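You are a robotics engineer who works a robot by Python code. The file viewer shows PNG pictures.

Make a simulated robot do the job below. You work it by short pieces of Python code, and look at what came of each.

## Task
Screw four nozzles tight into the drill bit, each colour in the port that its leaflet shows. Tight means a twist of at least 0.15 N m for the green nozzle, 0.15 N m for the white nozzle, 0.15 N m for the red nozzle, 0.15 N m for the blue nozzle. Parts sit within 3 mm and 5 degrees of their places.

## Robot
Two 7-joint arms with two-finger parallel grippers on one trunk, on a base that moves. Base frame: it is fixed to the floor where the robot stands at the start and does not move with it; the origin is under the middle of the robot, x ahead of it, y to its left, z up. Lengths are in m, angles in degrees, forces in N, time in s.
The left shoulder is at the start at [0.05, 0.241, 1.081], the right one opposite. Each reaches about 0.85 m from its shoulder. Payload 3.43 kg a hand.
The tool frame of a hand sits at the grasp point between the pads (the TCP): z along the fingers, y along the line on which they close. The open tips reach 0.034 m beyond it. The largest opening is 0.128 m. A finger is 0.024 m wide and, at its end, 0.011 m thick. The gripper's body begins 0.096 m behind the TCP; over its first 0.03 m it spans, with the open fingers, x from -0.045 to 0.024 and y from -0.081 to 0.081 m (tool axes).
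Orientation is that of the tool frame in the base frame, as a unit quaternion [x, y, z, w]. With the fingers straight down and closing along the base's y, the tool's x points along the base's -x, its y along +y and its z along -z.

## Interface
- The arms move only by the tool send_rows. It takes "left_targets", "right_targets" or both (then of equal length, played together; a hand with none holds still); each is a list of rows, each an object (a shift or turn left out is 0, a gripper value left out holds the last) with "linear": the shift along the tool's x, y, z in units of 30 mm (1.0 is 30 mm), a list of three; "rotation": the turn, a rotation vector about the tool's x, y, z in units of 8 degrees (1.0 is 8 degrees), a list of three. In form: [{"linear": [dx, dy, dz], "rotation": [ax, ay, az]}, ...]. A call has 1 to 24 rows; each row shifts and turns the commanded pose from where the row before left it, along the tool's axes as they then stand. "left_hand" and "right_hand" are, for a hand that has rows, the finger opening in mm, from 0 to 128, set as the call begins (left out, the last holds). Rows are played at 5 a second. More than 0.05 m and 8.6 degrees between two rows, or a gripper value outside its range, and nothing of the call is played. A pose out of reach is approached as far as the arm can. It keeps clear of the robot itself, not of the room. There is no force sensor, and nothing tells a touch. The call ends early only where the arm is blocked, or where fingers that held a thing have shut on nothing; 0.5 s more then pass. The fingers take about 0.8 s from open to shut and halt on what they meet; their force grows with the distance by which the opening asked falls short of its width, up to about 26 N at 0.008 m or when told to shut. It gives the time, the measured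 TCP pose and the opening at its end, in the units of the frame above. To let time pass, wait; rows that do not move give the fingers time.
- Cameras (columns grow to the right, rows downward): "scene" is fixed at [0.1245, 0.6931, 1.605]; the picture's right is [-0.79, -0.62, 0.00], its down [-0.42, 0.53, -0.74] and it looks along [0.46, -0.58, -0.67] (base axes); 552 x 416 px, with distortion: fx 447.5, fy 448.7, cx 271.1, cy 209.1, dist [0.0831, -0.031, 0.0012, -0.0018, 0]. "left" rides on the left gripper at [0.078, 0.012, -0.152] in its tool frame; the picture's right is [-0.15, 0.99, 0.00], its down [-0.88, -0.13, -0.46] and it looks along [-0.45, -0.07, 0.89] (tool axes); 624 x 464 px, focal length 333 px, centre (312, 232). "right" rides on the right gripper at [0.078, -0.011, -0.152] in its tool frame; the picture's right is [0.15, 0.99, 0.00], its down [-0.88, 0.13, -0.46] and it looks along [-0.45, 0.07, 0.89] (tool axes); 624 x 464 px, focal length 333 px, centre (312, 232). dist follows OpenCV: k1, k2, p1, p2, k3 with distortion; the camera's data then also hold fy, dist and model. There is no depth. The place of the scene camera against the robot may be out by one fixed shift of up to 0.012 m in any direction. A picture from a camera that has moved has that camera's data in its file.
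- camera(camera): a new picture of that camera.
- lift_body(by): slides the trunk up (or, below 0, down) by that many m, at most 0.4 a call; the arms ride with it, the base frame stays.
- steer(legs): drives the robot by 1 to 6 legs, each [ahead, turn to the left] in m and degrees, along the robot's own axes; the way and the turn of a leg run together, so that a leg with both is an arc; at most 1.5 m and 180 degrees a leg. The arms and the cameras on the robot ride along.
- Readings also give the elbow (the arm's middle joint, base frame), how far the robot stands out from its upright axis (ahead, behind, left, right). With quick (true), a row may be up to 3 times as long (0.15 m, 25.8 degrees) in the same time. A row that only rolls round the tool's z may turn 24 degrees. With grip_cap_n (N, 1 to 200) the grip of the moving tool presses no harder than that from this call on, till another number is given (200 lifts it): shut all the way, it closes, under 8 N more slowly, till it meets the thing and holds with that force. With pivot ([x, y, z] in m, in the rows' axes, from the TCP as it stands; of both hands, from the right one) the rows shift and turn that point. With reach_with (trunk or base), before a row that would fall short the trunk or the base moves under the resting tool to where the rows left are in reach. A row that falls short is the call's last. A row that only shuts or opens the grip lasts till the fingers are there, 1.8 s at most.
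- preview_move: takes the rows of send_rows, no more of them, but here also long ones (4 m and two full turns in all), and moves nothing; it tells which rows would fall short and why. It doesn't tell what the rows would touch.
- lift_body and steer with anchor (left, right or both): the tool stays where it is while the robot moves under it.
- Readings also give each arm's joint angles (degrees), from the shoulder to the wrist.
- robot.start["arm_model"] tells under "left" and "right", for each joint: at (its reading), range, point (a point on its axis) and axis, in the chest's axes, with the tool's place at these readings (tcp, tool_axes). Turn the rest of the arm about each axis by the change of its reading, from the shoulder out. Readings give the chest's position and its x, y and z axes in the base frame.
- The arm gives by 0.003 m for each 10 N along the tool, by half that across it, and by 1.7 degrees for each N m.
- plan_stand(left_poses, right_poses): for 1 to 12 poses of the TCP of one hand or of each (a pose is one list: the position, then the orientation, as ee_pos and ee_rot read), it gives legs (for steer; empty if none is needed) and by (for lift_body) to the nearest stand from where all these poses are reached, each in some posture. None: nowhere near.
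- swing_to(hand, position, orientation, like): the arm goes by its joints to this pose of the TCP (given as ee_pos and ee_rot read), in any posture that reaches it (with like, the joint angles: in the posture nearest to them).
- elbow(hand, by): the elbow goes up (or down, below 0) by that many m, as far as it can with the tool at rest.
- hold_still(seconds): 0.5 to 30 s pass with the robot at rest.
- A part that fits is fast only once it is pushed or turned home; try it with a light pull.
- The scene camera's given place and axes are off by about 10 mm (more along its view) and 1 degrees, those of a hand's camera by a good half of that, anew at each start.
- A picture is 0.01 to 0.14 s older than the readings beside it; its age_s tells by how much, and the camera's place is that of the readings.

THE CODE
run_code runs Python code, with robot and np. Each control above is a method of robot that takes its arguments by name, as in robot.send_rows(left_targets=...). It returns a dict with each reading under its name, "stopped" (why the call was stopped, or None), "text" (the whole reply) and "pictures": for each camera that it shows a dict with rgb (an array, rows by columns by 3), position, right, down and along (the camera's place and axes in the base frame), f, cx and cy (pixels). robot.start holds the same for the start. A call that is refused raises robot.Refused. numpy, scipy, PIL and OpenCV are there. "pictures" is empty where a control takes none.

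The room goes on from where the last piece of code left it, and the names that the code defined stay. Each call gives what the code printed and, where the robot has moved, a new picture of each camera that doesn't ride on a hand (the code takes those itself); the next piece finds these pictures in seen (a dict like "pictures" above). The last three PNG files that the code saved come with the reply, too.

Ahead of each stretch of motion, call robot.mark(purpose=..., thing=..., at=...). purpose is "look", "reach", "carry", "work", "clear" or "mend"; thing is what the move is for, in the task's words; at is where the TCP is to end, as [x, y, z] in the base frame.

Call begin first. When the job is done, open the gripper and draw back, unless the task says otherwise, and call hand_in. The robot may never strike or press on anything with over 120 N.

Request:
begin()

```text
The code runs in /workdir/runs/start0.
clock: 0.0
left_ee_pos: [0.3097, 0.3122, 1.2177]
left_ee_rot: [0.0, 1.0, 0.0, 0.0]
left_grip_width: 0.1281
left_joint angles: [-2.7, 137.4, 40.5, 89.8, -36.5, 114.0, -148.6]
left_elbow: [0.0758, 0.4416, 1.3164]
right_ee_pos: [0.3037, 0.0191, 1.2207]
right_ee_rot: [0.0, 1.0, 0.001, 0.0]
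right_grip_width: 0.1281
right_joint angles: [138.6, 3.9, -78.6, 69.9, -44.9, 115.2, -98.2]
right_elbow: [0.2515, -0.2445, 1.3153]
trunk travel left (down, up): [-0.252, 0.149]
robot x, y, heading: [0.0017, 0.0016, -0.2]
stands out: [0.358, 0.28, 0.516, 0.308]
chest position: [-0.0002, -0.0004, 1.0802]
chest axes: [[1.0, 0.0, 0.0], [0.0, 1.0, 0.0], [0.0, 0.0, 1.0]]
at 0 s; pictures: scene
```

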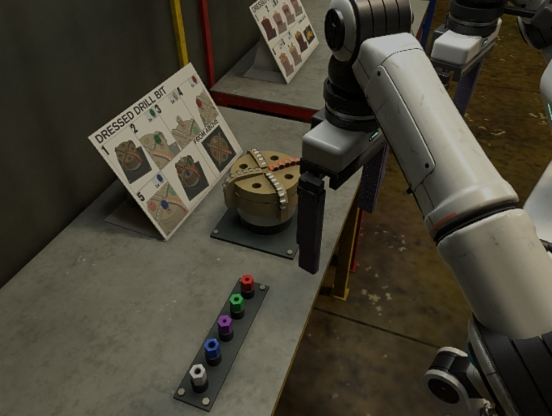

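```python
from PIL import Image
import cv2
print(robot.start.keys())
print(robot.start['text'])
print(robot.start['arm_model'])
def save(p,name,scale=1):
    im=Image.fromarray(p['rgb'])
    if scale!=1: im=im.resize((int(im.width*scale),int(im.height*scale)),Image.LANCZOS)
    im.save(name)
P={}
for c in ['scene','left','right']:
    r=robot.camera(camera=c)
    P[c]=r['pictures'][c]
    print({k:v for k,v in P[c].items() if k!='rgb'})
    save(P[c],c+'0.png',2)
print(r.keys())
```

```text
dict_keys(['stopped', 'text', 'clock', 'left_ee_pos', 'left_ee_rot', 'left_grip_width', 'left_joint angles', 'left_elbow', 'right_ee_pos', 'right_ee_rot', 'right_grip_width', 'right_joint angles', 'right_elbow', 'trunk travel left (down, up)', 'robot x, y, heading', 'stands out', 'chest position', 'chest axes', 'pictures', 'arm_model'])
clock: 0.0
left_ee_pos: [0.3097, 0.3122, 1.2177]
left_ee_rot: [0.0, 1.0, 0.0, 0.0]
left_grip_width: 0.1281
left_joint angles: [-2.7, 137.4, 40.5, 89.8, -36.5, 114.0, -148.6]
left_elbow: [0.0758, 0.4416, 1.3164]
right_ee_pos: [0.3037, 0.0191, 1.2207]
right_ee_rot: [0.0, 1.0, 0.001, 0.0]
right_grip_width: 0.1281
right_joint angles: [138.6, 3.9, -78.6, 69.9, -44.9, 115.2, -98.2]
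right_elbow: [0.2515, -0.2445, 1.3153]
trunk travel left (down, up): [-0.252, 0.149]
robot x, y, heading: [0.0017, 0.0016, -0.2]
stands out: [0.358, 0.28, 0.516, 0.308]
chest position: [-0.0002, -0.0004, 1.0802]
chest axes: [[1.0, 0.0, 0.0], [0.0, 1.0, 0.0], [0.0, 0.0, 1.0]]
{'left': {'at': [-2.65, 137.41, 40.51, 89.8, -36.55, 113.97, -148.59], 'range': [[-66.0, 170.0], [-23.0, 147.0], [-147.0, 147.0], [2.0, 144.0], [-164.0, 164.0], [-115.0, 115.0], [-172.0, 172.0]], 'point': [[0.05, 0.1768, 0.0], [0.05, 0.2412, 0.0], [0.0532, 0.3041, 0.0684], [0.0761, 0.4414, 0.2361], [0.1516, 0.4093, 0.2898], [0.3107, 0.3122, 0.3727], [0.3108, 0.3122, 0.3177]], 'axis': [[0.0, -1.0, 0.0], [0.9989, 0.0, -0.0462], [-0.034, -0.6767, -0.7354], [0.6251, 0.5597, -0.544], [-0.7799, 0.4759, -0.4065], [0.5209, 0.8536, 0.0001], [-0.0002, 0.0001, 1.0]], 'slides': [False, False, False, False, False, False, False], 'tcp': [0.3108, 0.3121, 0.1367], 'tool_axes': [[-1.0, -0.0004, -0.0002], [-0.0004, 1.0, -0.0001], [0.0002, -0.0001, -1.0]]}, 'right': {'at': [138.63, 3.91, -78.64, 69.93, -44.85, 115.16, -98.18], 'range': [[-66.0, 170.0], [-23.0, 147.0], [-147.0, 147.0], [2.0, 144.0], [-164.0, 164.0], [-115.0, 115.0], [-172.0, 172.0]], 'point': [[0.05, -0.1767, 0.0], [0.05, -0.2411, 0.0], [0.1113, -0.2475, 0.0696], [0.2523, -0.2427, 0.2357], [0.2778, -0.1648, 0.2895], [0.3041, 0.0178, 0.3764], [0.3042, 0.0179, 0.3214]], 'axis': [[0.0, -1.0, 0.0], [0.7504, 0.0, -0.661], [0.6594, -0.0683, 0.7487], [-0.7446, -0.1965, 0.6379], [0.129, 0.8953, 0.4264], [-0.9898, 0.1427, -0.0001], [0.0003, 0.0014, -1.0]], 'slides': [False, False, False, False, False, False, False], 'tcp': [0.3042, 0.0182, 0.1404], 'tool_axes': [[-1.0, 0.0004, -0.0003], [0.0004, 1.0, 0.0014], [0.0003, 0.0014, -1.0]]}}
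{'position': array([0.1245, 0.6931, 1.605 ]), 'right': array([-0.7854, -0.619 ,  0.    ]), 'down': array([-0.4167,  0.5286, -0.7395]), 'along': array([ 0.4578, -0.5808, -0.6731]), 'f': 447.5, 'cx': 271.1, 'cy': 209.1, 'fy': 448.7, 'dist': array([ 0.0831, -0.031 ,  0.0012, -0.0018,  0.    ]), 'model': 'radial', 'age_s': 0.035}
{'position': array([0.2326, 0.3229, 1.3689]), 'right': array([0.1446, 0.9895, 0.0012]), 'down': array([ 0.8812, -0.1293,  0.4547]), 'along': array([ 0.4501, -0.0647, -0.8906]), 'f': 332.6, 'cx': 312.0, 'cy': 232.0, 'age_s': 0.034}
{'position': array([0.227 , 0.0057, 1.374 ]), 'right': array([-0.1465,  0.9892,  0.0029]), 'down': array([0.8808, 0.1291, 0.4556]), 'along': array([ 0.4504,  0.0694, -0.8901]), 'f': 332.6, 'cx': 312.0, 'cy': 232.0, 'age_s': 0.043}
dict_keys(['stopped', 'text', 'taken', 'pictures'])
at 0 s; pictures: scene0.png, left0.png, right0.png
```

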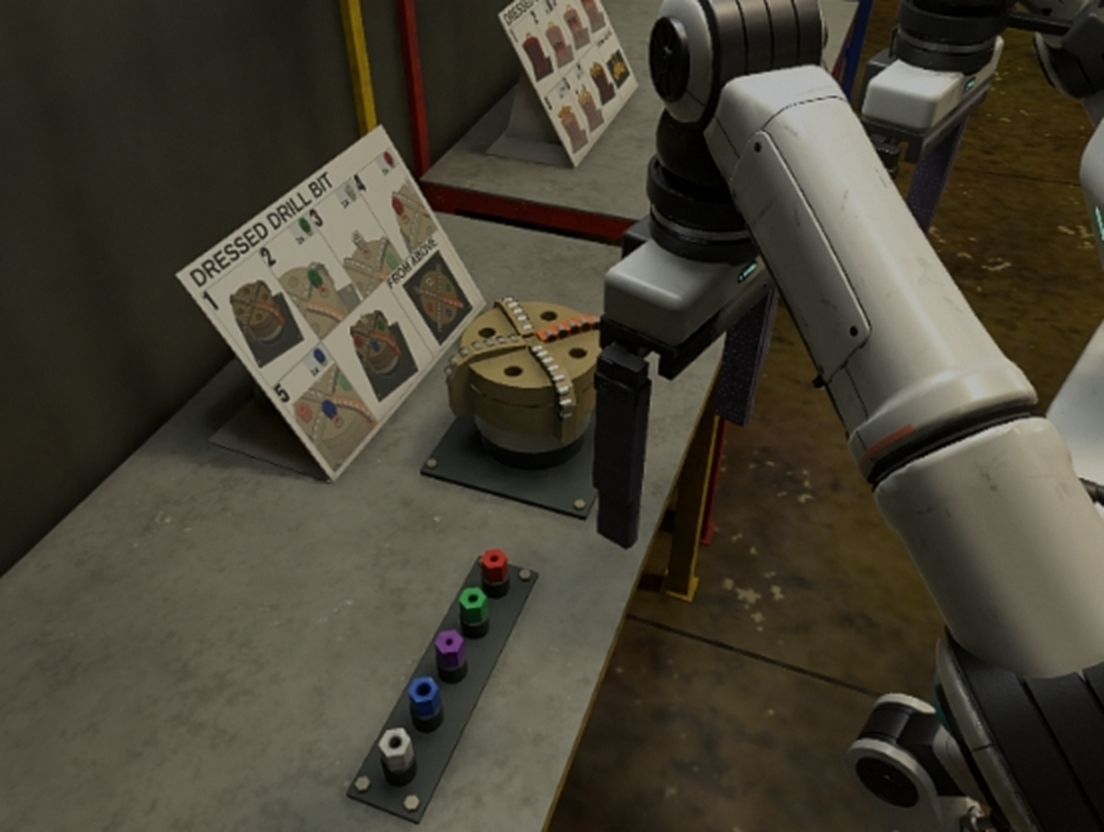

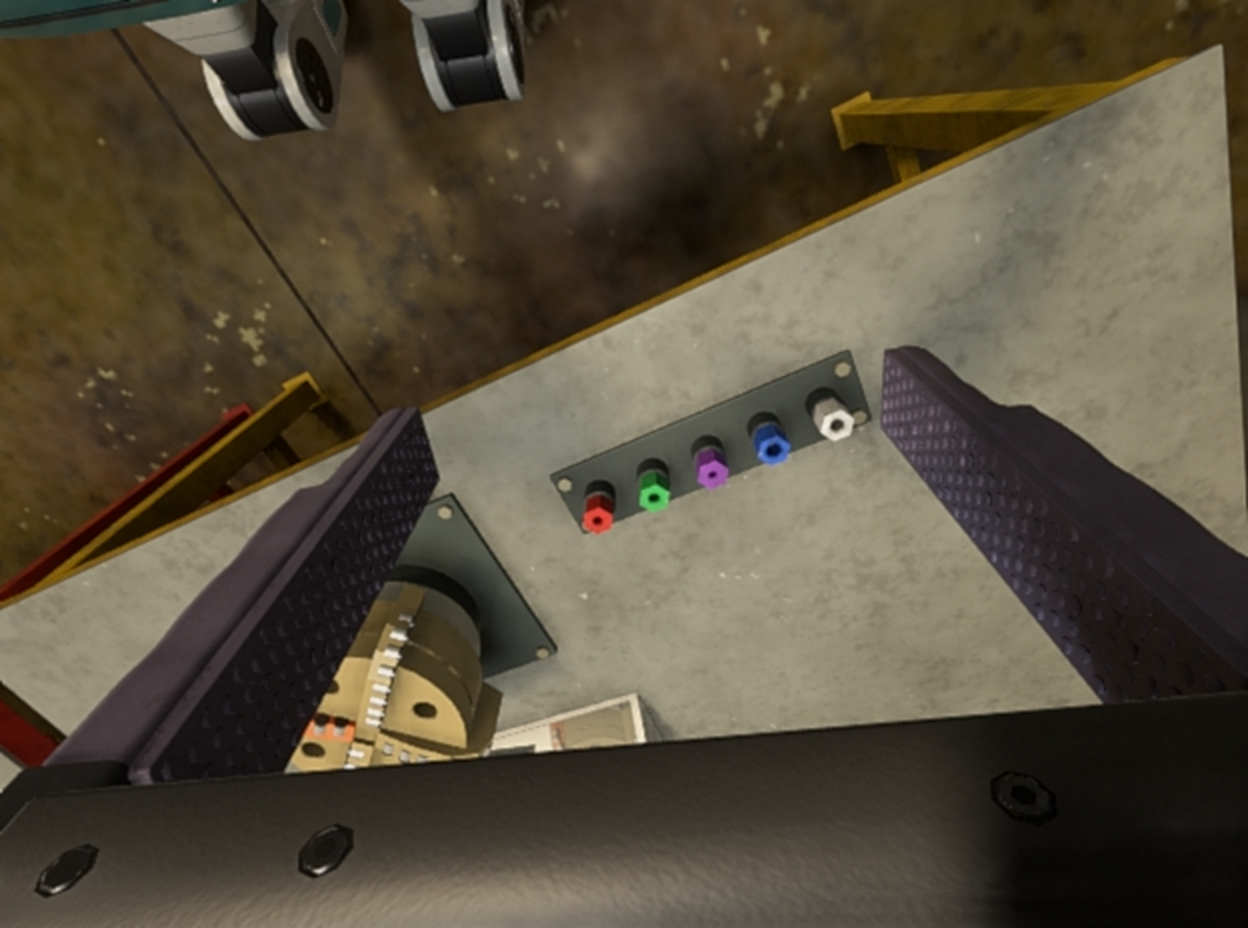

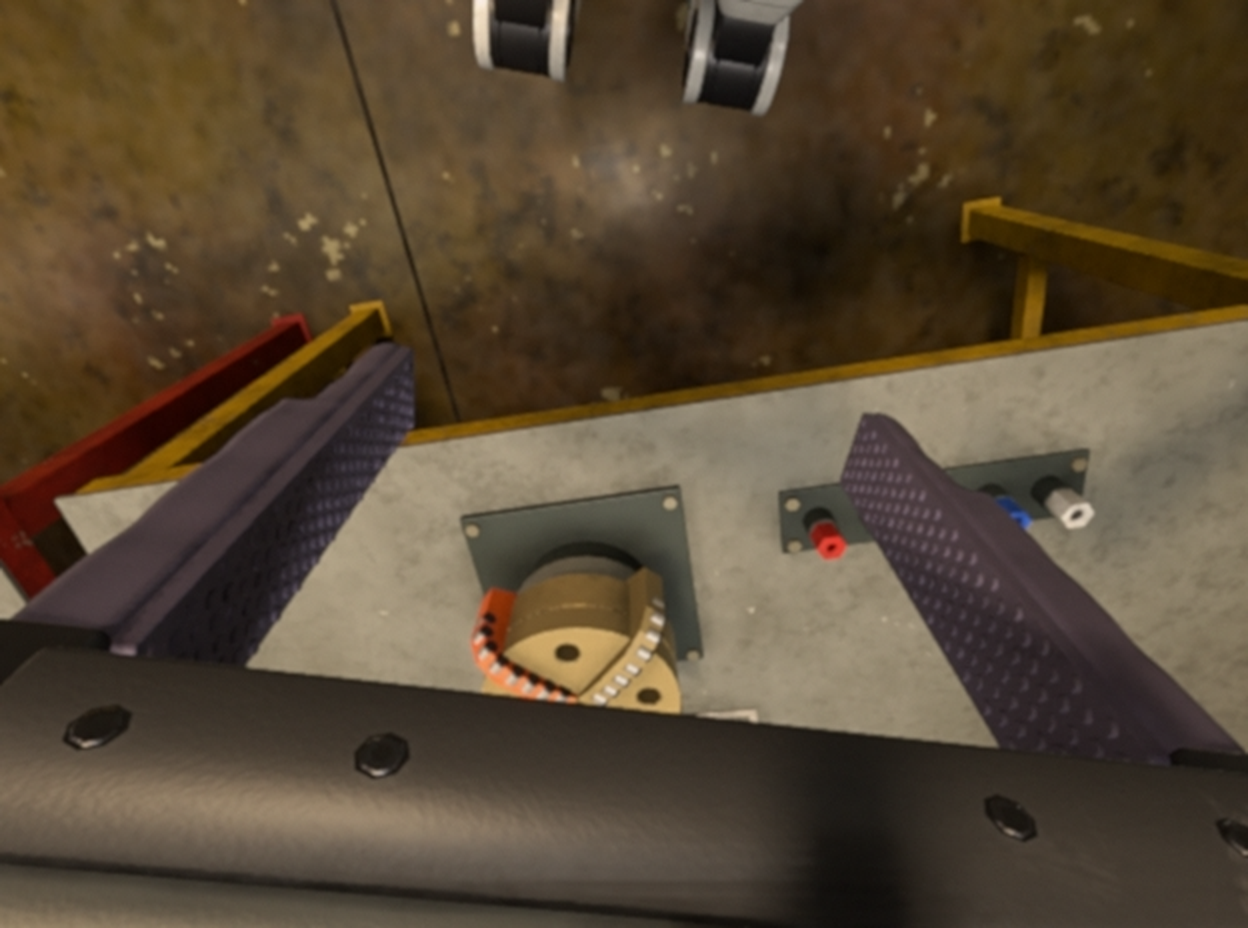

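```python
def grab(c,n=1):
    ps=[robot.camera(camera=c)['pictures'][c] for i in range(n)]
    p=dict(ps[-1]); 
    if n>1:
        p['rgb']=np.clip(np.mean([q['rgb'].astype(float) for q in ps],0)+.5,0,255).astype(np.uint8)
        print('diff',np.abs(ps[0]['rgb'].astype(int)-ps[1]['rgb']).mean())
    return p
def crop(p,box,name,s=6,gain=1.0):
    im=Image.fromarray(np.clip(p['rgb'].astype(float)*gain,0,255).astype(np.uint8)).crop(box)
    im=im.resize((im.width*s,im.height*s),Image.BICUBIC); im.save(name); return im
S0=grab('scene',6); L0=grab('left',4); R0=grab('right',4)
crop(S0,(80,55,250,245),'a.png',6,1.4)
crop(S0,(200,130,320,270),'b.png',8,1.4)
# rectify
src=np.float32([[88,137],[190.5,62],[243,151],[166,239]])
W,H=1200,850
M=cv2.getPerspectiveTransform(src,np.float32([[0,0],[W,0],[W,H],[0,H]]))
Image.fromarray(np.clip(cv2.warpPerspective(S0['rgb'],M,(W,H),flags=cv2.INTER_CUBIC)*1.5,0,255).astype(np.uint8)).save('c.png')
```

```text
diff 0.7979506340579711
diff 8.964004476127322
diff 7.341168858679635
at 0 s; pictures: a.png, b.png, c.png
```

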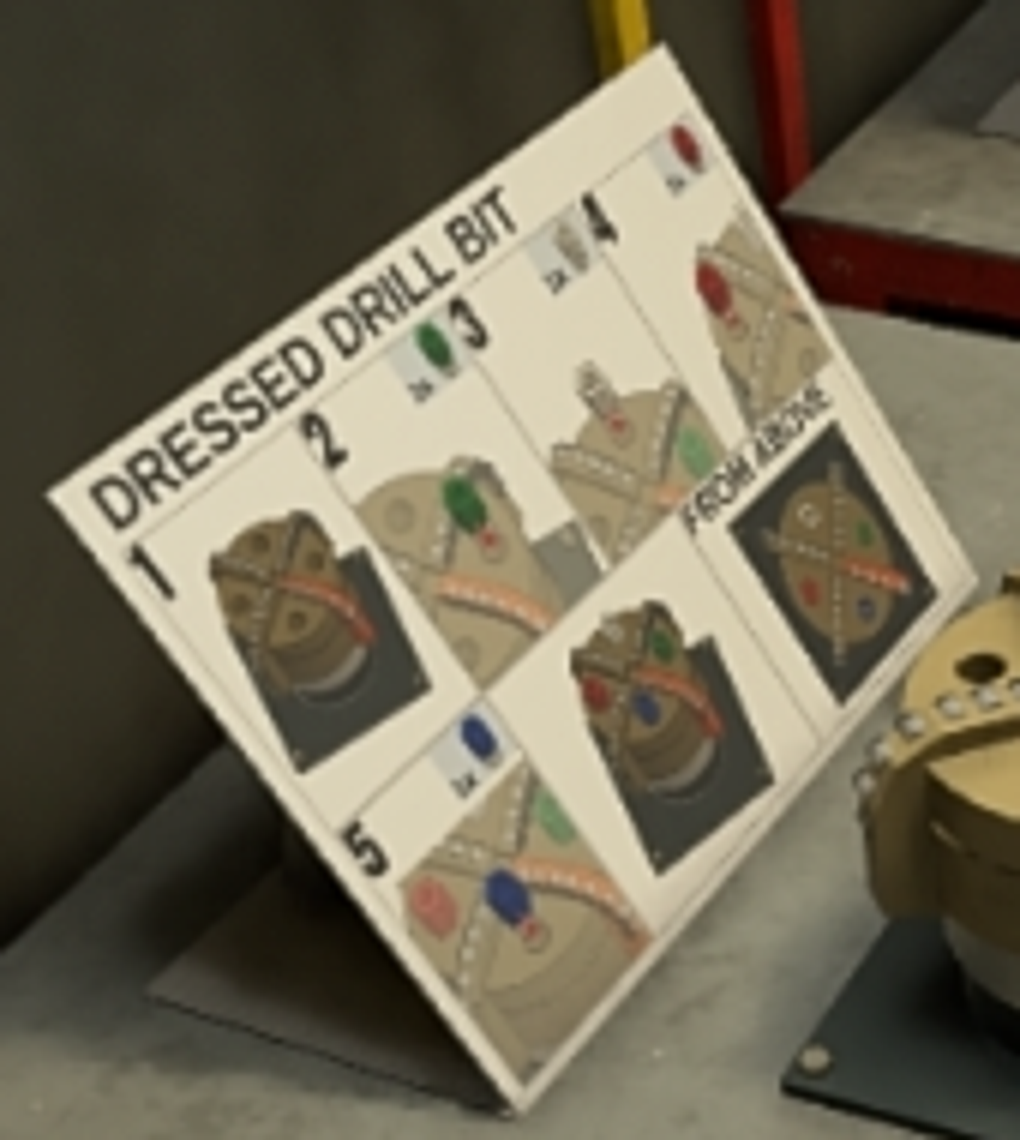

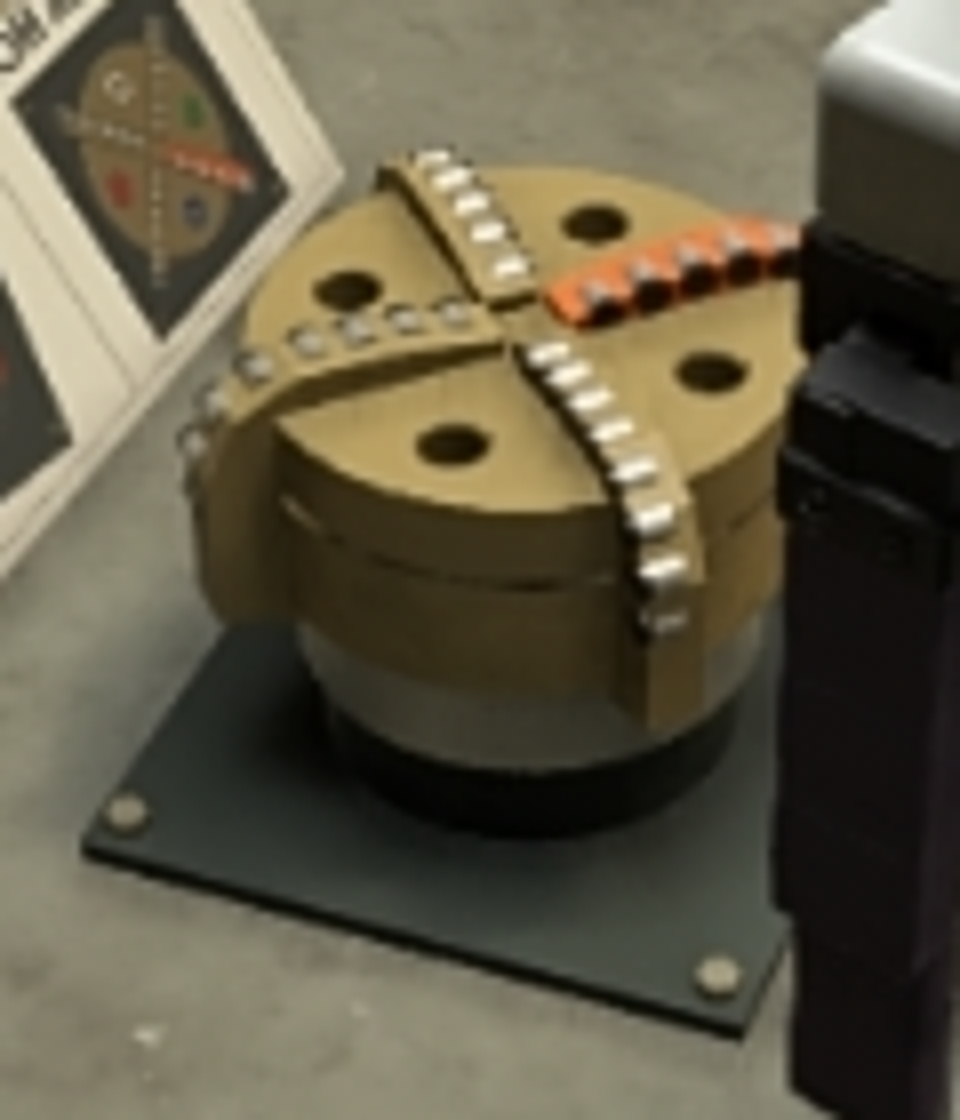

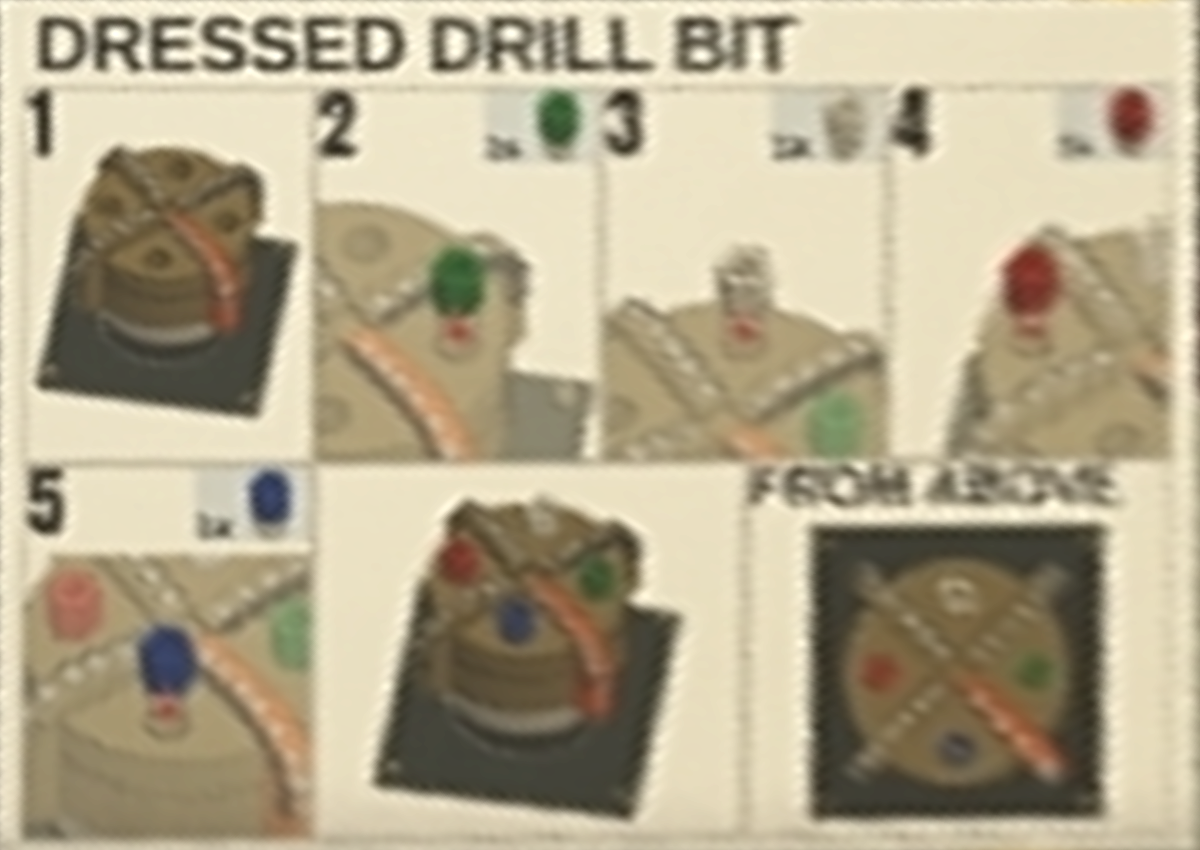

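```python
from PIL import ImageDraw
def gcrop(p,box,name,s=6,gain=1.0,step=10,marks=None):
    im=crop(p,box,name,s,gain); d=ImageDraw.Draw(im)
    for x in range((box[0]//step+1)*step,box[2],step):
        X=(x-box[0]+.5)*s; d.line([(X,0),(X,8)],fill='yellow'); d.text((X-8,10),str(x),fill='yellow')
    for y in range((box[1]//step+1)*step,box[3],step):
        Y=(y-box[1]+.5)*s; d.line([(0,Y),(8,Y)],fill='yellow'); d.text((10,Y-5),str(y),fill='yellow')
    if marks is not None:
        for m in marks:
            X=(m[0]-box[0]+.5)*s;Y=(m[1]-box[1]+.5)*s
            d.line([(X-4,Y),(X+4,Y)],fill='cyan');d.line([(X,Y-4),(X,Y+4)],fill='cyan')
    im.save(name); return im
gcrop(S0,(160,265,280,416),'a.png',8,1.5)
gcrop(L0,(265,165,445,280),'b.png',8)
gcrop(R0,(380,215,560,295),'c.png',8)
```

```text
at 0 s; pictures: a.png, b.png, c.png
```

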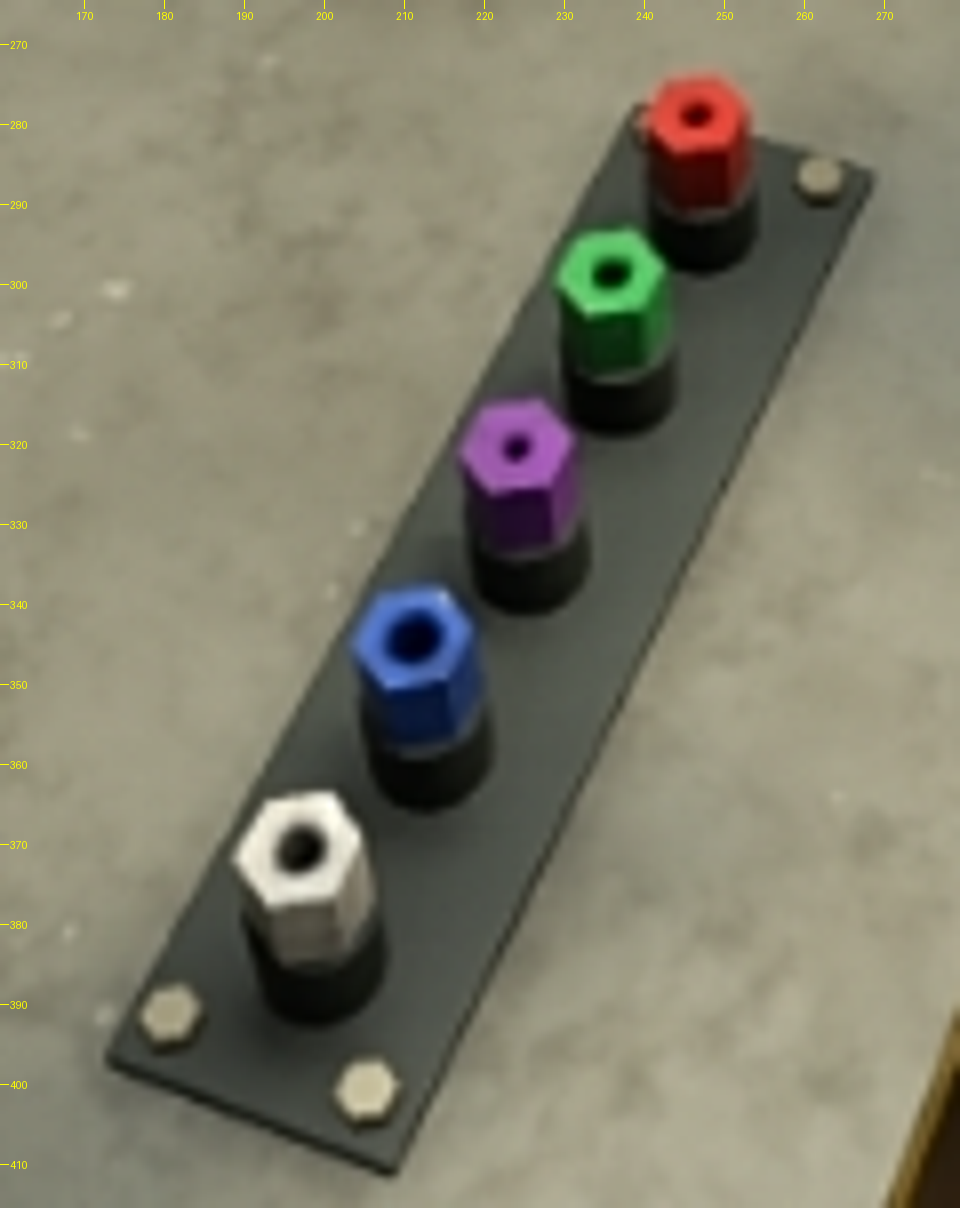

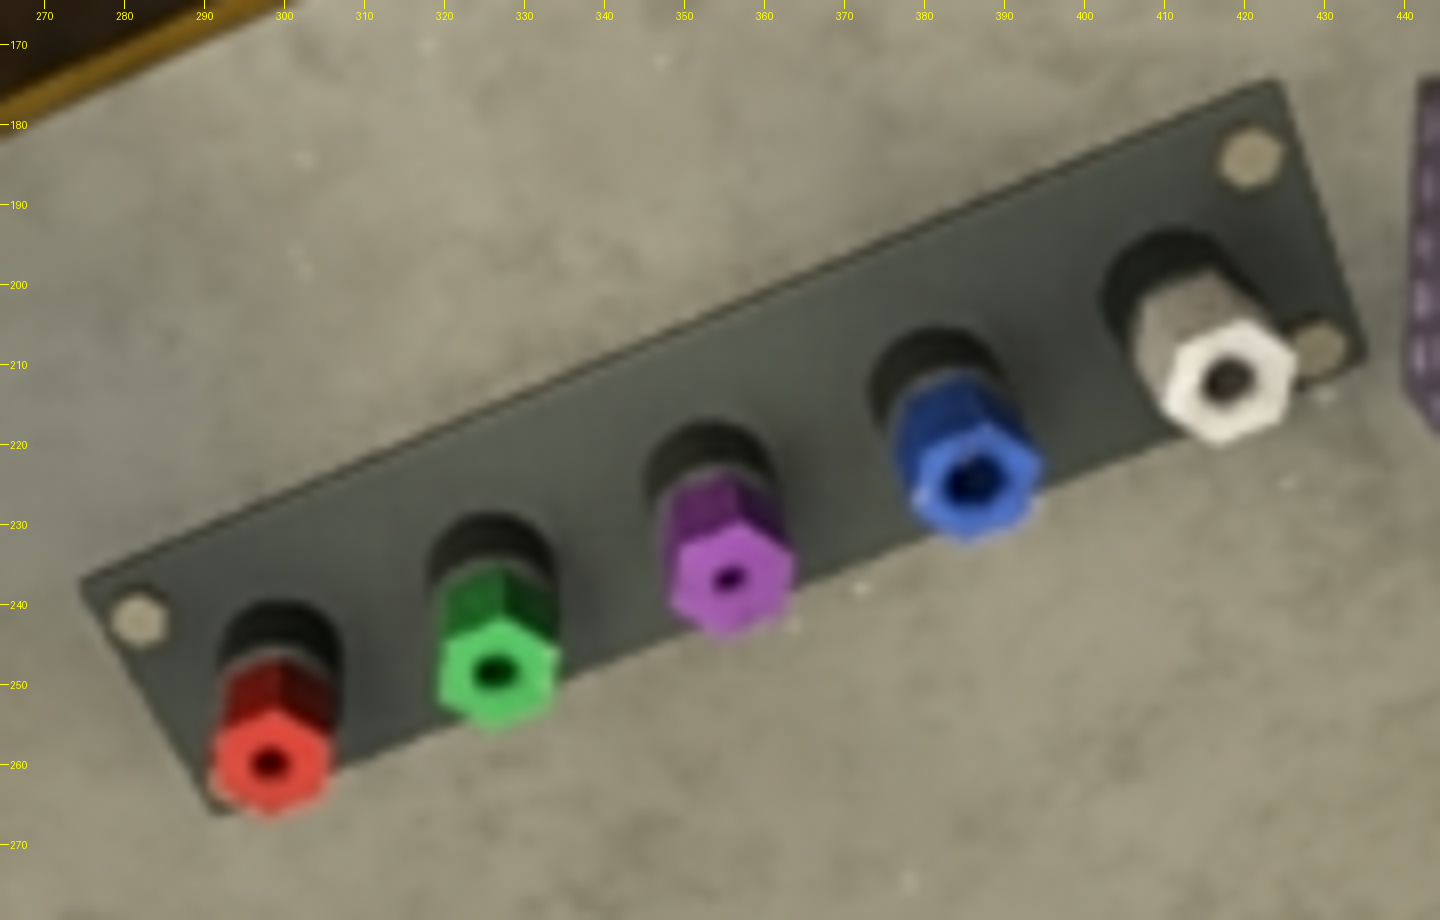

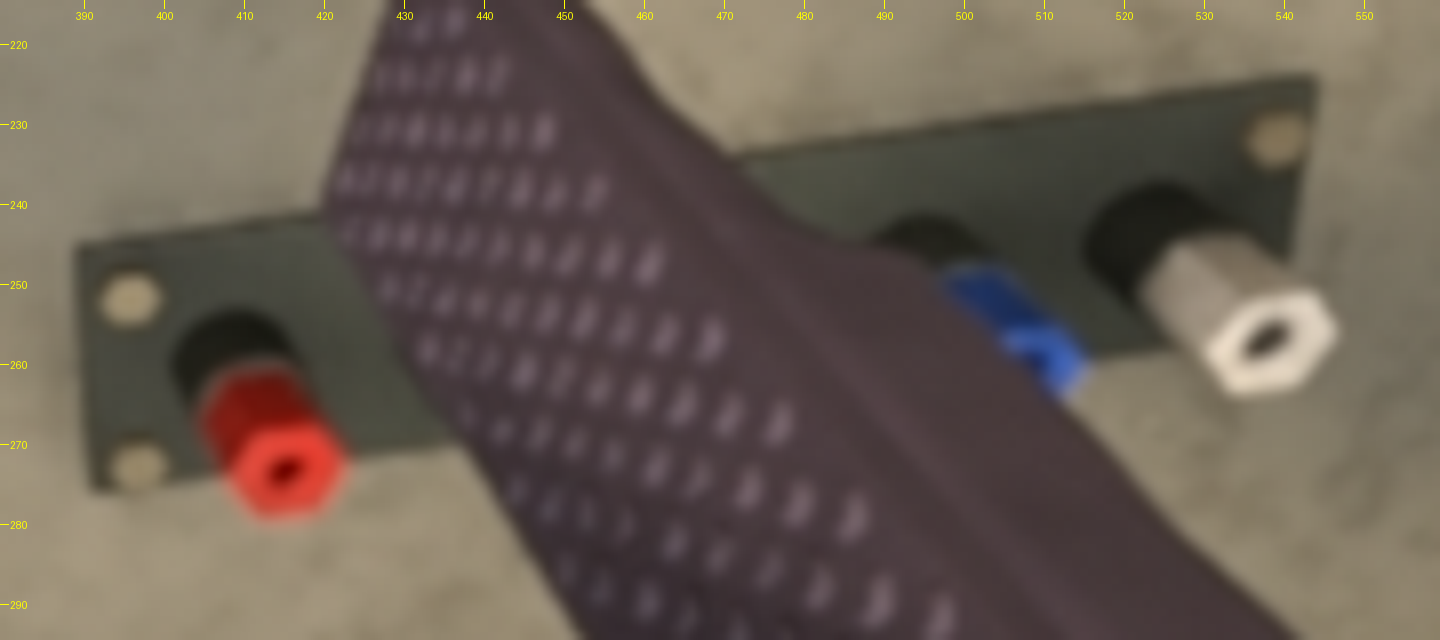

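```python
gcrop(S0,(200,140,310,270),'a.png',8,1.5)
gcrop(L0,(135,235,295,395),'b.png',8)
gcrop(R0,(220,230,390,365),'c.png',8)
```

```text
at 0 s; pictures: a.png, b.png, c.png
```

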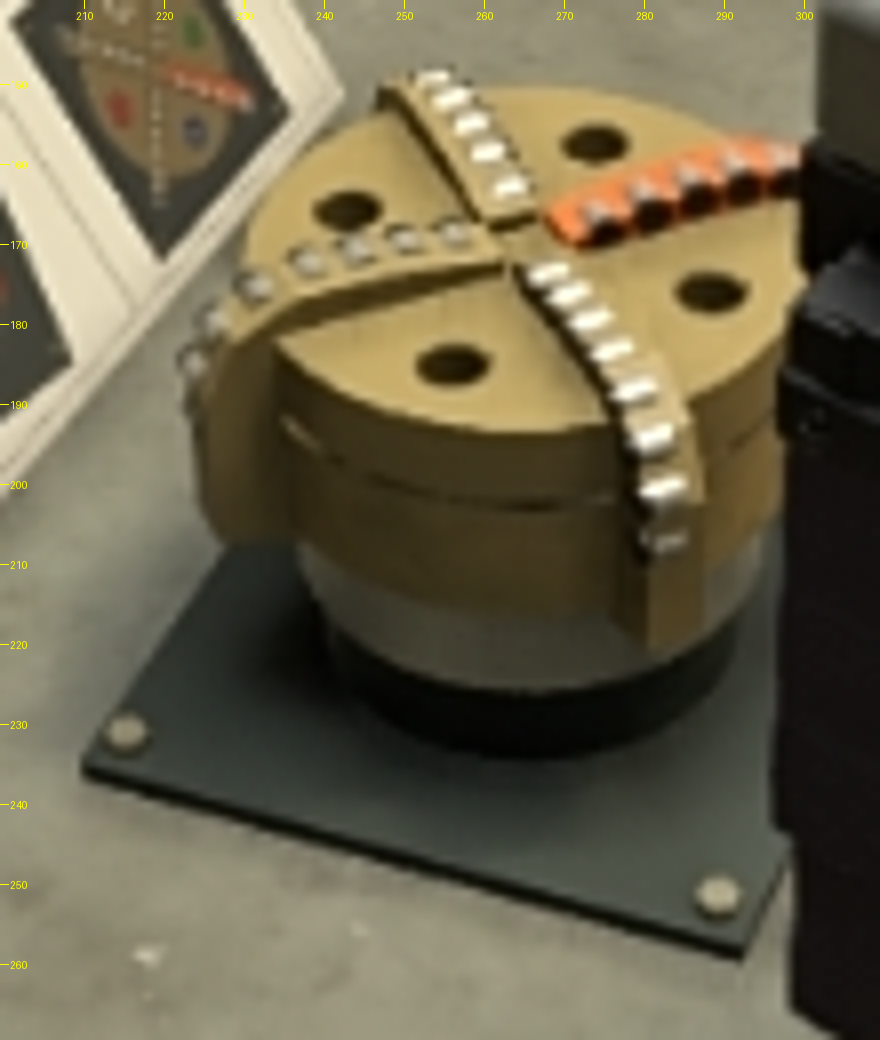

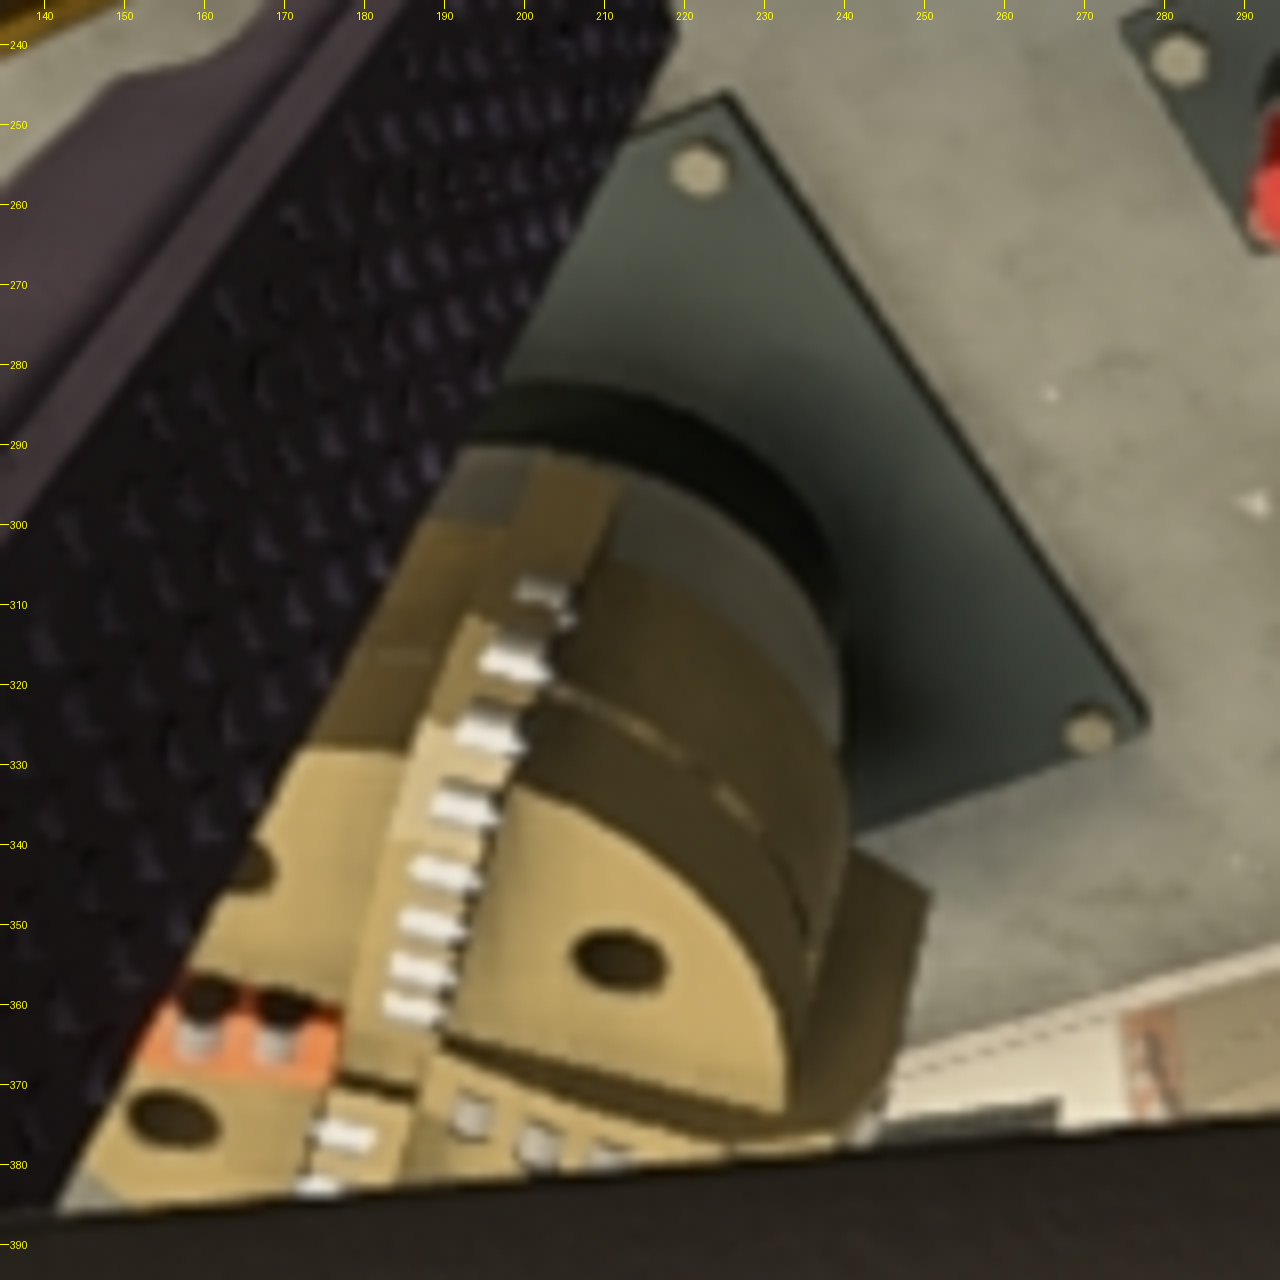

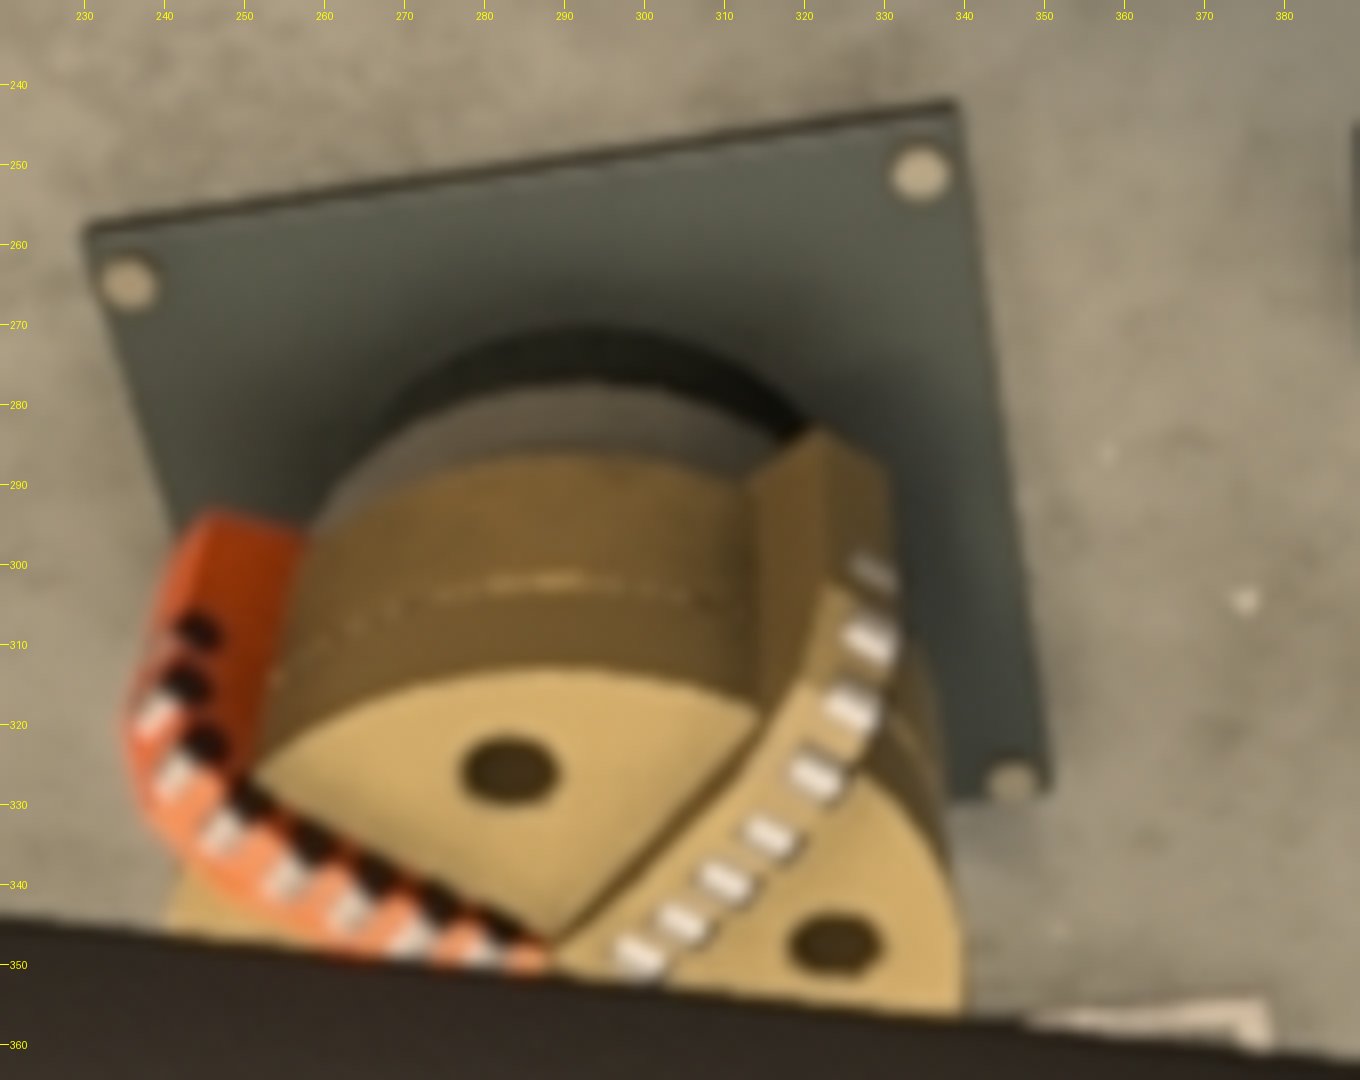

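```python
from scipy.spatial.transform import Rotation as Rot
from scipy.optimize import least_squares
np.set_printoptions(precision=4,suppress=True,linewidth=160)
def camRt(p,d=None):
    R=np.stack([p['right'],p['down'],p['along']],1); U,_,V=np.linalg.svd(R); R=U@V
    t=np.array(p['position'],float)
    if d is not None:
        t=t+R@d[:3]; R=R@Rot.from_rotvec(d[3:6]).as_matrix()
    return R,t
def proj(p,X,d=None):
    R,t=camRt(p,d); c=(np.atleast_2d(X)-t)@R
    x=c[:,0]/c[:,2]; y=c[:,1]/c[:,2]
    if 'dist' in p:
        k1,k2,p1,p2,k3=p['dist']; r2=x*x+y*y; g=1+k1*r2+k2*r2**2+k3*r2**3
        x,y=x*g+2*p1*x*y+p2*(r2+2*x*x), y*g+p1*(r2+2*y*y)+2*p2*x*y
    return np.stack([p['f']*x+p['cx'],p.get('fy',p['f'])*y+p['cy']],1)
def ray(p,uv,d=None):
    R,t=camRt(p,d)
    K=np.array([[p['f'],0,p['cx']],[0,p.get('fy',p['f']),p['cy']],[0,0,1]])
    n=cv2.undistortPoints(np.array(uv,float).reshape(-1,1,2),K,np.array(p.get('dist',np.zeros(5)))).reshape(-1,2)
    v=np.c_[n,np.ones(len(n))]@R.T
    return t,v/np.linalg.norm(v,axis=1,keepdims=True)
def onz(p,uv,z,d=None):
    t,v=ray(p,uv,d); return t+v*((z-t[2])/v[:,2:3])
def tri(rs):
    A=np.zeros((3,3));b=np.zeros(3)
    for t,v in rs:
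        v=v.ravel();M=np.eye(3)-np.outer(v,v);A+=M;b+=M@t
    return np.linalg.solve(A,b)
def px(box,d,s=8): return {k:np.array([box[0]+v[0]/s-.5,box[1]+v[1]/s-.5]) for k,v in d.items()}
oS={**px((160,265),dict(nr=(697,115),ng=(611,273),np_=(516,447),nb=(414,638),nw=(300,849),r1=(820,175),r3=(171,1013),r2=(366,1089))),
    **px((200,140),dict(pg=(595,144),pw=(348,210),pr=(453,365),pb=(711,292),bfl=(126,731),bnl=(718,894),sp=(147,955)))}
oL={**px((265,165),dict(nr=(270,763),ng=(495,672),np_=(729,579),nb=(974,482),nw=(1228,380),r1=(139,620),r2=(1250,158),r3=(1315,349))),
    **px((135,235),dict(pr=(619,961),pg=(173,1119),bnl=(700,171),bfl=(1090,733),sp=(1256,502)))}
oR={**px((380,215),dict(nr=(286,470),nw=(1268,341),r1=(130,299),r2=(1277,140))),
    **px((220,230),dict(pb=(510,772),pr=(835,945),bnl=(920,175),bfl=(1011,783),sp=(1245,600)))}
views=[('scene',S0,oS),('left',L0,oL),('right',R0,oR)]
names=sorted({k for v in views for k in v[2] if sum(k in w[2] for w in views)>1})
X0={k:tri([ray(p,o[k]) for c,p,o in views if k in o]) for k in names}
for k in names: print(k,X0[k])
def BA(views,X0,extra=None):
    names=sorted(X0); ci={'scene':0,'left':1,'right':2}
    def un(x): return {c:x[6*i:6*i+6] for c,i in ci.items()},{k:x[18+3*i:21+3*i] for i,k in enumerate(names)}
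    def f(x):
        D,X=un(x); r=[]
        for c,p,o in views:
            ks=[k for k in o if k in X]
            r+=list(((proj(p,np.array([X[k] for k in ks]),D[c])-np.array([o[k] for k in ks]))/0.3).ravel())
        r+=list(D['scene']/np.array([.009,.009,.012,.012,.012,.012]))
        for c in('left','right'): r+=list(D[c]/np.array([.0035,.0035,.005,.006,.006,.006]))
        for g in (['nr','ng','np_','nb','nw'],['pr','pg','pb','pw'],['r1','r2','r3'],['bnl','bfl']):
            z=np.array([X[k][2] for k in g]); r+=list((z-z.mean())/.0002)
        if extra: r+=list(extra(D,X))
        return np.array(r)
    s=least_squares(f,np.r_[np.zeros(18),np.concatenate([X0[k] for k in names])],x_scale=.001)
    C=np.sqrt(np.diag(np.linalg.inv(s.jac.T@s.jac)))
    return un(s.x),un(C),s
X0['pw']=onz(S0,oS['pw'],X0['pr'][2])[0]
(D,X),(sD,sX),s=BA(views,X0)
print(s.cost)
for c in D: print(c,D[c],sD[c])
for k in X: print(k,X[k],sX[k])
```

```text
bfl [0.7273 0.1586 0.8151]
bnl [0.5411 0.0996 0.8129]
nb [0.4876 0.4112 0.8683]
ng [0.5208 0.3066 0.8648]
np_ [0.5046 0.3589 0.8658]
nr [0.5437 0.2507 0.8554]
nw [0.4772 0.4619 0.8588]
pb [0.6085 0.0173 0.9593]
pg [ 0.6768 -0.0184  0.9591]
pr [0.6461 0.0905 0.9597]
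r1 [0.5277 0.2196 0.8104]
r2 [0.4463 0.4786 0.8143]
r3 [0.4864 0.494  0.8277]
sp [0.6684 0.2135 0.7996]
4.6167587996218264
scene [-0.0006 -0.0027 -0.009   0.0049 -0.0015  0.0035] [0.0052 0.0052 0.008  0.0051 0.0054 0.0045]
left [-0.0012  0.0003  0.0027 -0.0049 -0.005  -0.0084] [0.003  0.0027 0.0036 0.004  0.0042 0.0039]
right [ 0.0011 -0.0002 -0.0008  0.0011  0.002   0.006 ] [0.0033 0.0028 0.0036 0.004  0.0041 0.0037]
bfl [0.7274 0.1579 0.8211] [0.0085 0.0036 0.0092]
bnl [0.5404 0.0997 0.8211] [0.0059 0.0035 0.0092]
nb [0.4952 0.4076 0.8615] [0.0052 0.0044 0.0082]
ng [0.5275 0.3021 0.8615] [0.0056 0.0035 0.0082]
np_ [0.5115 0.3548 0.8615] [0.0054 0.0039 0.0082]
nr [0.5437 0.2496 0.8615] [0.0057 0.0033 0.0082]
nw [0.4788 0.4604 0.8615] [0.0051 0.0049 0.0082]
pb [0.6076 0.0176 0.9653] [0.0065 0.004  0.007 ]
pg [ 0.68   -0.0201  0.9652] [0.0074 0.0044 0.007 ]
pr [0.6459 0.0903 0.9652] [0.007  0.0035 0.007 ]
pw [0.7182 0.0526 0.9652] [0.008 0.004 0.007]
r1 [0.5276 0.2187 0.8175] [0.0057 0.0032 0.0089]
r2 [0.4478 0.4769 0.8175] [0.0049 0.0052 0.0089]
r3 [0.495  0.4916 0.8175] [0.0054 0.0054 0.0089]
sp [0.6686 0.2126 0.8054] [0.0077 0.0035 0.0095]
at 0 s; pictures: none, as the robot has not moved
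```

```python
print('edge L',onz(L0,[(0,303),(211,207),(611,22)],0.808,D['left']))
print('edge R',onz(R0,[(27,248),(203,222),(623,160)],0.808,D['right']))
print('leg foot',onz(R0,[(176,154),(191,151),(481,101),(500,99)],0.0,D['right']), onz(L0,[(142,193),(153,187),(416,55),(434,47)],0.0,D['left']))
print('wheels',tri([ray(L0,(145,68),D['left']),ray(R0,(261,37),D['right'])]),tri([ray(L0,(241,53),D['left']),ray(R0,(364,54),D['right'])]))
print('leaflet bottom',onz(S0,[(166,239),(243,151)],0.81,D['scene']))
# hex corners
c=px((265,165),{i:v for i,v in enumerate([(1241,319),(1297,358),(1283,421),(1216,444),(1162,404),(1177,343)])})
H=onz(L0,list(c.values()),0.8615,D['left']);m=H.mean(0);print(m,np.linalg.norm(H-m,axis=1),np.degrees(np.arctan2((H-m)[:,1],(H-m)[:,0])))
c=px((265,165),{i:v for i,v in enumerate([(503,617),(558,655),(550,710),(491,730),(437,697),(447,641)])})
H=onz(L0,list(c.values()),0.8615,D['left']);m=H.mean(0);print(m,np.linalg.norm(H-m,axis=1),np.degrees(np.arctan2((H-m)[:,1],(H-m)[:,0])))
def qdown(yaw): return (Rot.from_euler('z',yaw,degrees=True)*Rot.from_quat([0,1,0,0])).as_quat()
poses=[list(X[k]+[0,0,.05])+list(qdown(17)) for k in ['pg','pw','pr','pb']]+[list(X[k]+[0,0,.015])+list(qdown(17)) for k in ['ng','nw','nr']]
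print(robot.plan_stand(left_poses=[[float(a) for a in p] for p in poses]))
mk=[]
for k in ['nw','nb','ng']:
    for dz in (0,-.024):
        for a in range(6):
            an=np.radians(17+60*a); mk.append(X[k]+[.0139*np.cos(an),.0139*np.sin(an),dz])
gcrop(S0,(160,265,280,416),'a.png',8,1.5,marks=proj(S0,np.array(mk),D['scene']))
```

```text
edge L [[ 0.5979 -0.409   0.808 ]
 [ 0.4433  0.1019  0.808 ]
 [ 0.2449  0.7441  0.808 ]]
edge R [[ 0.6233 -0.4925  0.808 ]
 [ 0.5194 -0.1538  0.808 ]
 [ 0.2985  0.5663  0.808 ]]
leg foot [[ 0.639  -0.4914  0.    ]
 [ 0.6177 -0.4299  0.    ]
 [ 0.2642  0.6845  0.    ]
 [ 0.2468  0.7548  0.    ]] [[ 0.6404 -0.4971  0.    ]
 [ 0.6205 -0.4393  0.    ]
 [ 0.2686  0.6871  0.    ]
 [ 0.2521  0.7508  0.    ]]
wheels [ 0.1885 -0.1226  0.3952] [0.1903 0.1411 0.4226]
leaflet bottom [[ 0.8125  0.2461  0.81  ]
 [ 0.9113 -0.1602  0.81  ]]
[0.4792 0.4607 0.8615] [0.014  0.0142 0.0153 0.0142 0.0142 0.0148] [ 170.6285  104.3923   46.5594  -10.8498  -77.059  -133.9179]
[0.5284 0.3025 0.8615] [0.0146 0.0141 0.0147 0.0141 0.0144 0.0141] [ 168.6251  103.6241   45.0963  -12.8842  -75.1931 -135.4983]
{'stopped': None, 'text': 'legs: [[0.0, -18.4], [0.2372, 0.0], [0.0, 18.4]]\nby: 0.0', 'legs': [[0.0, -18.4], [0.2372, 0.0], [0.0, 18.4]], 'by': 0.0, 'pictures': {}}
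at 0 s; pictures: scene, a.png
```

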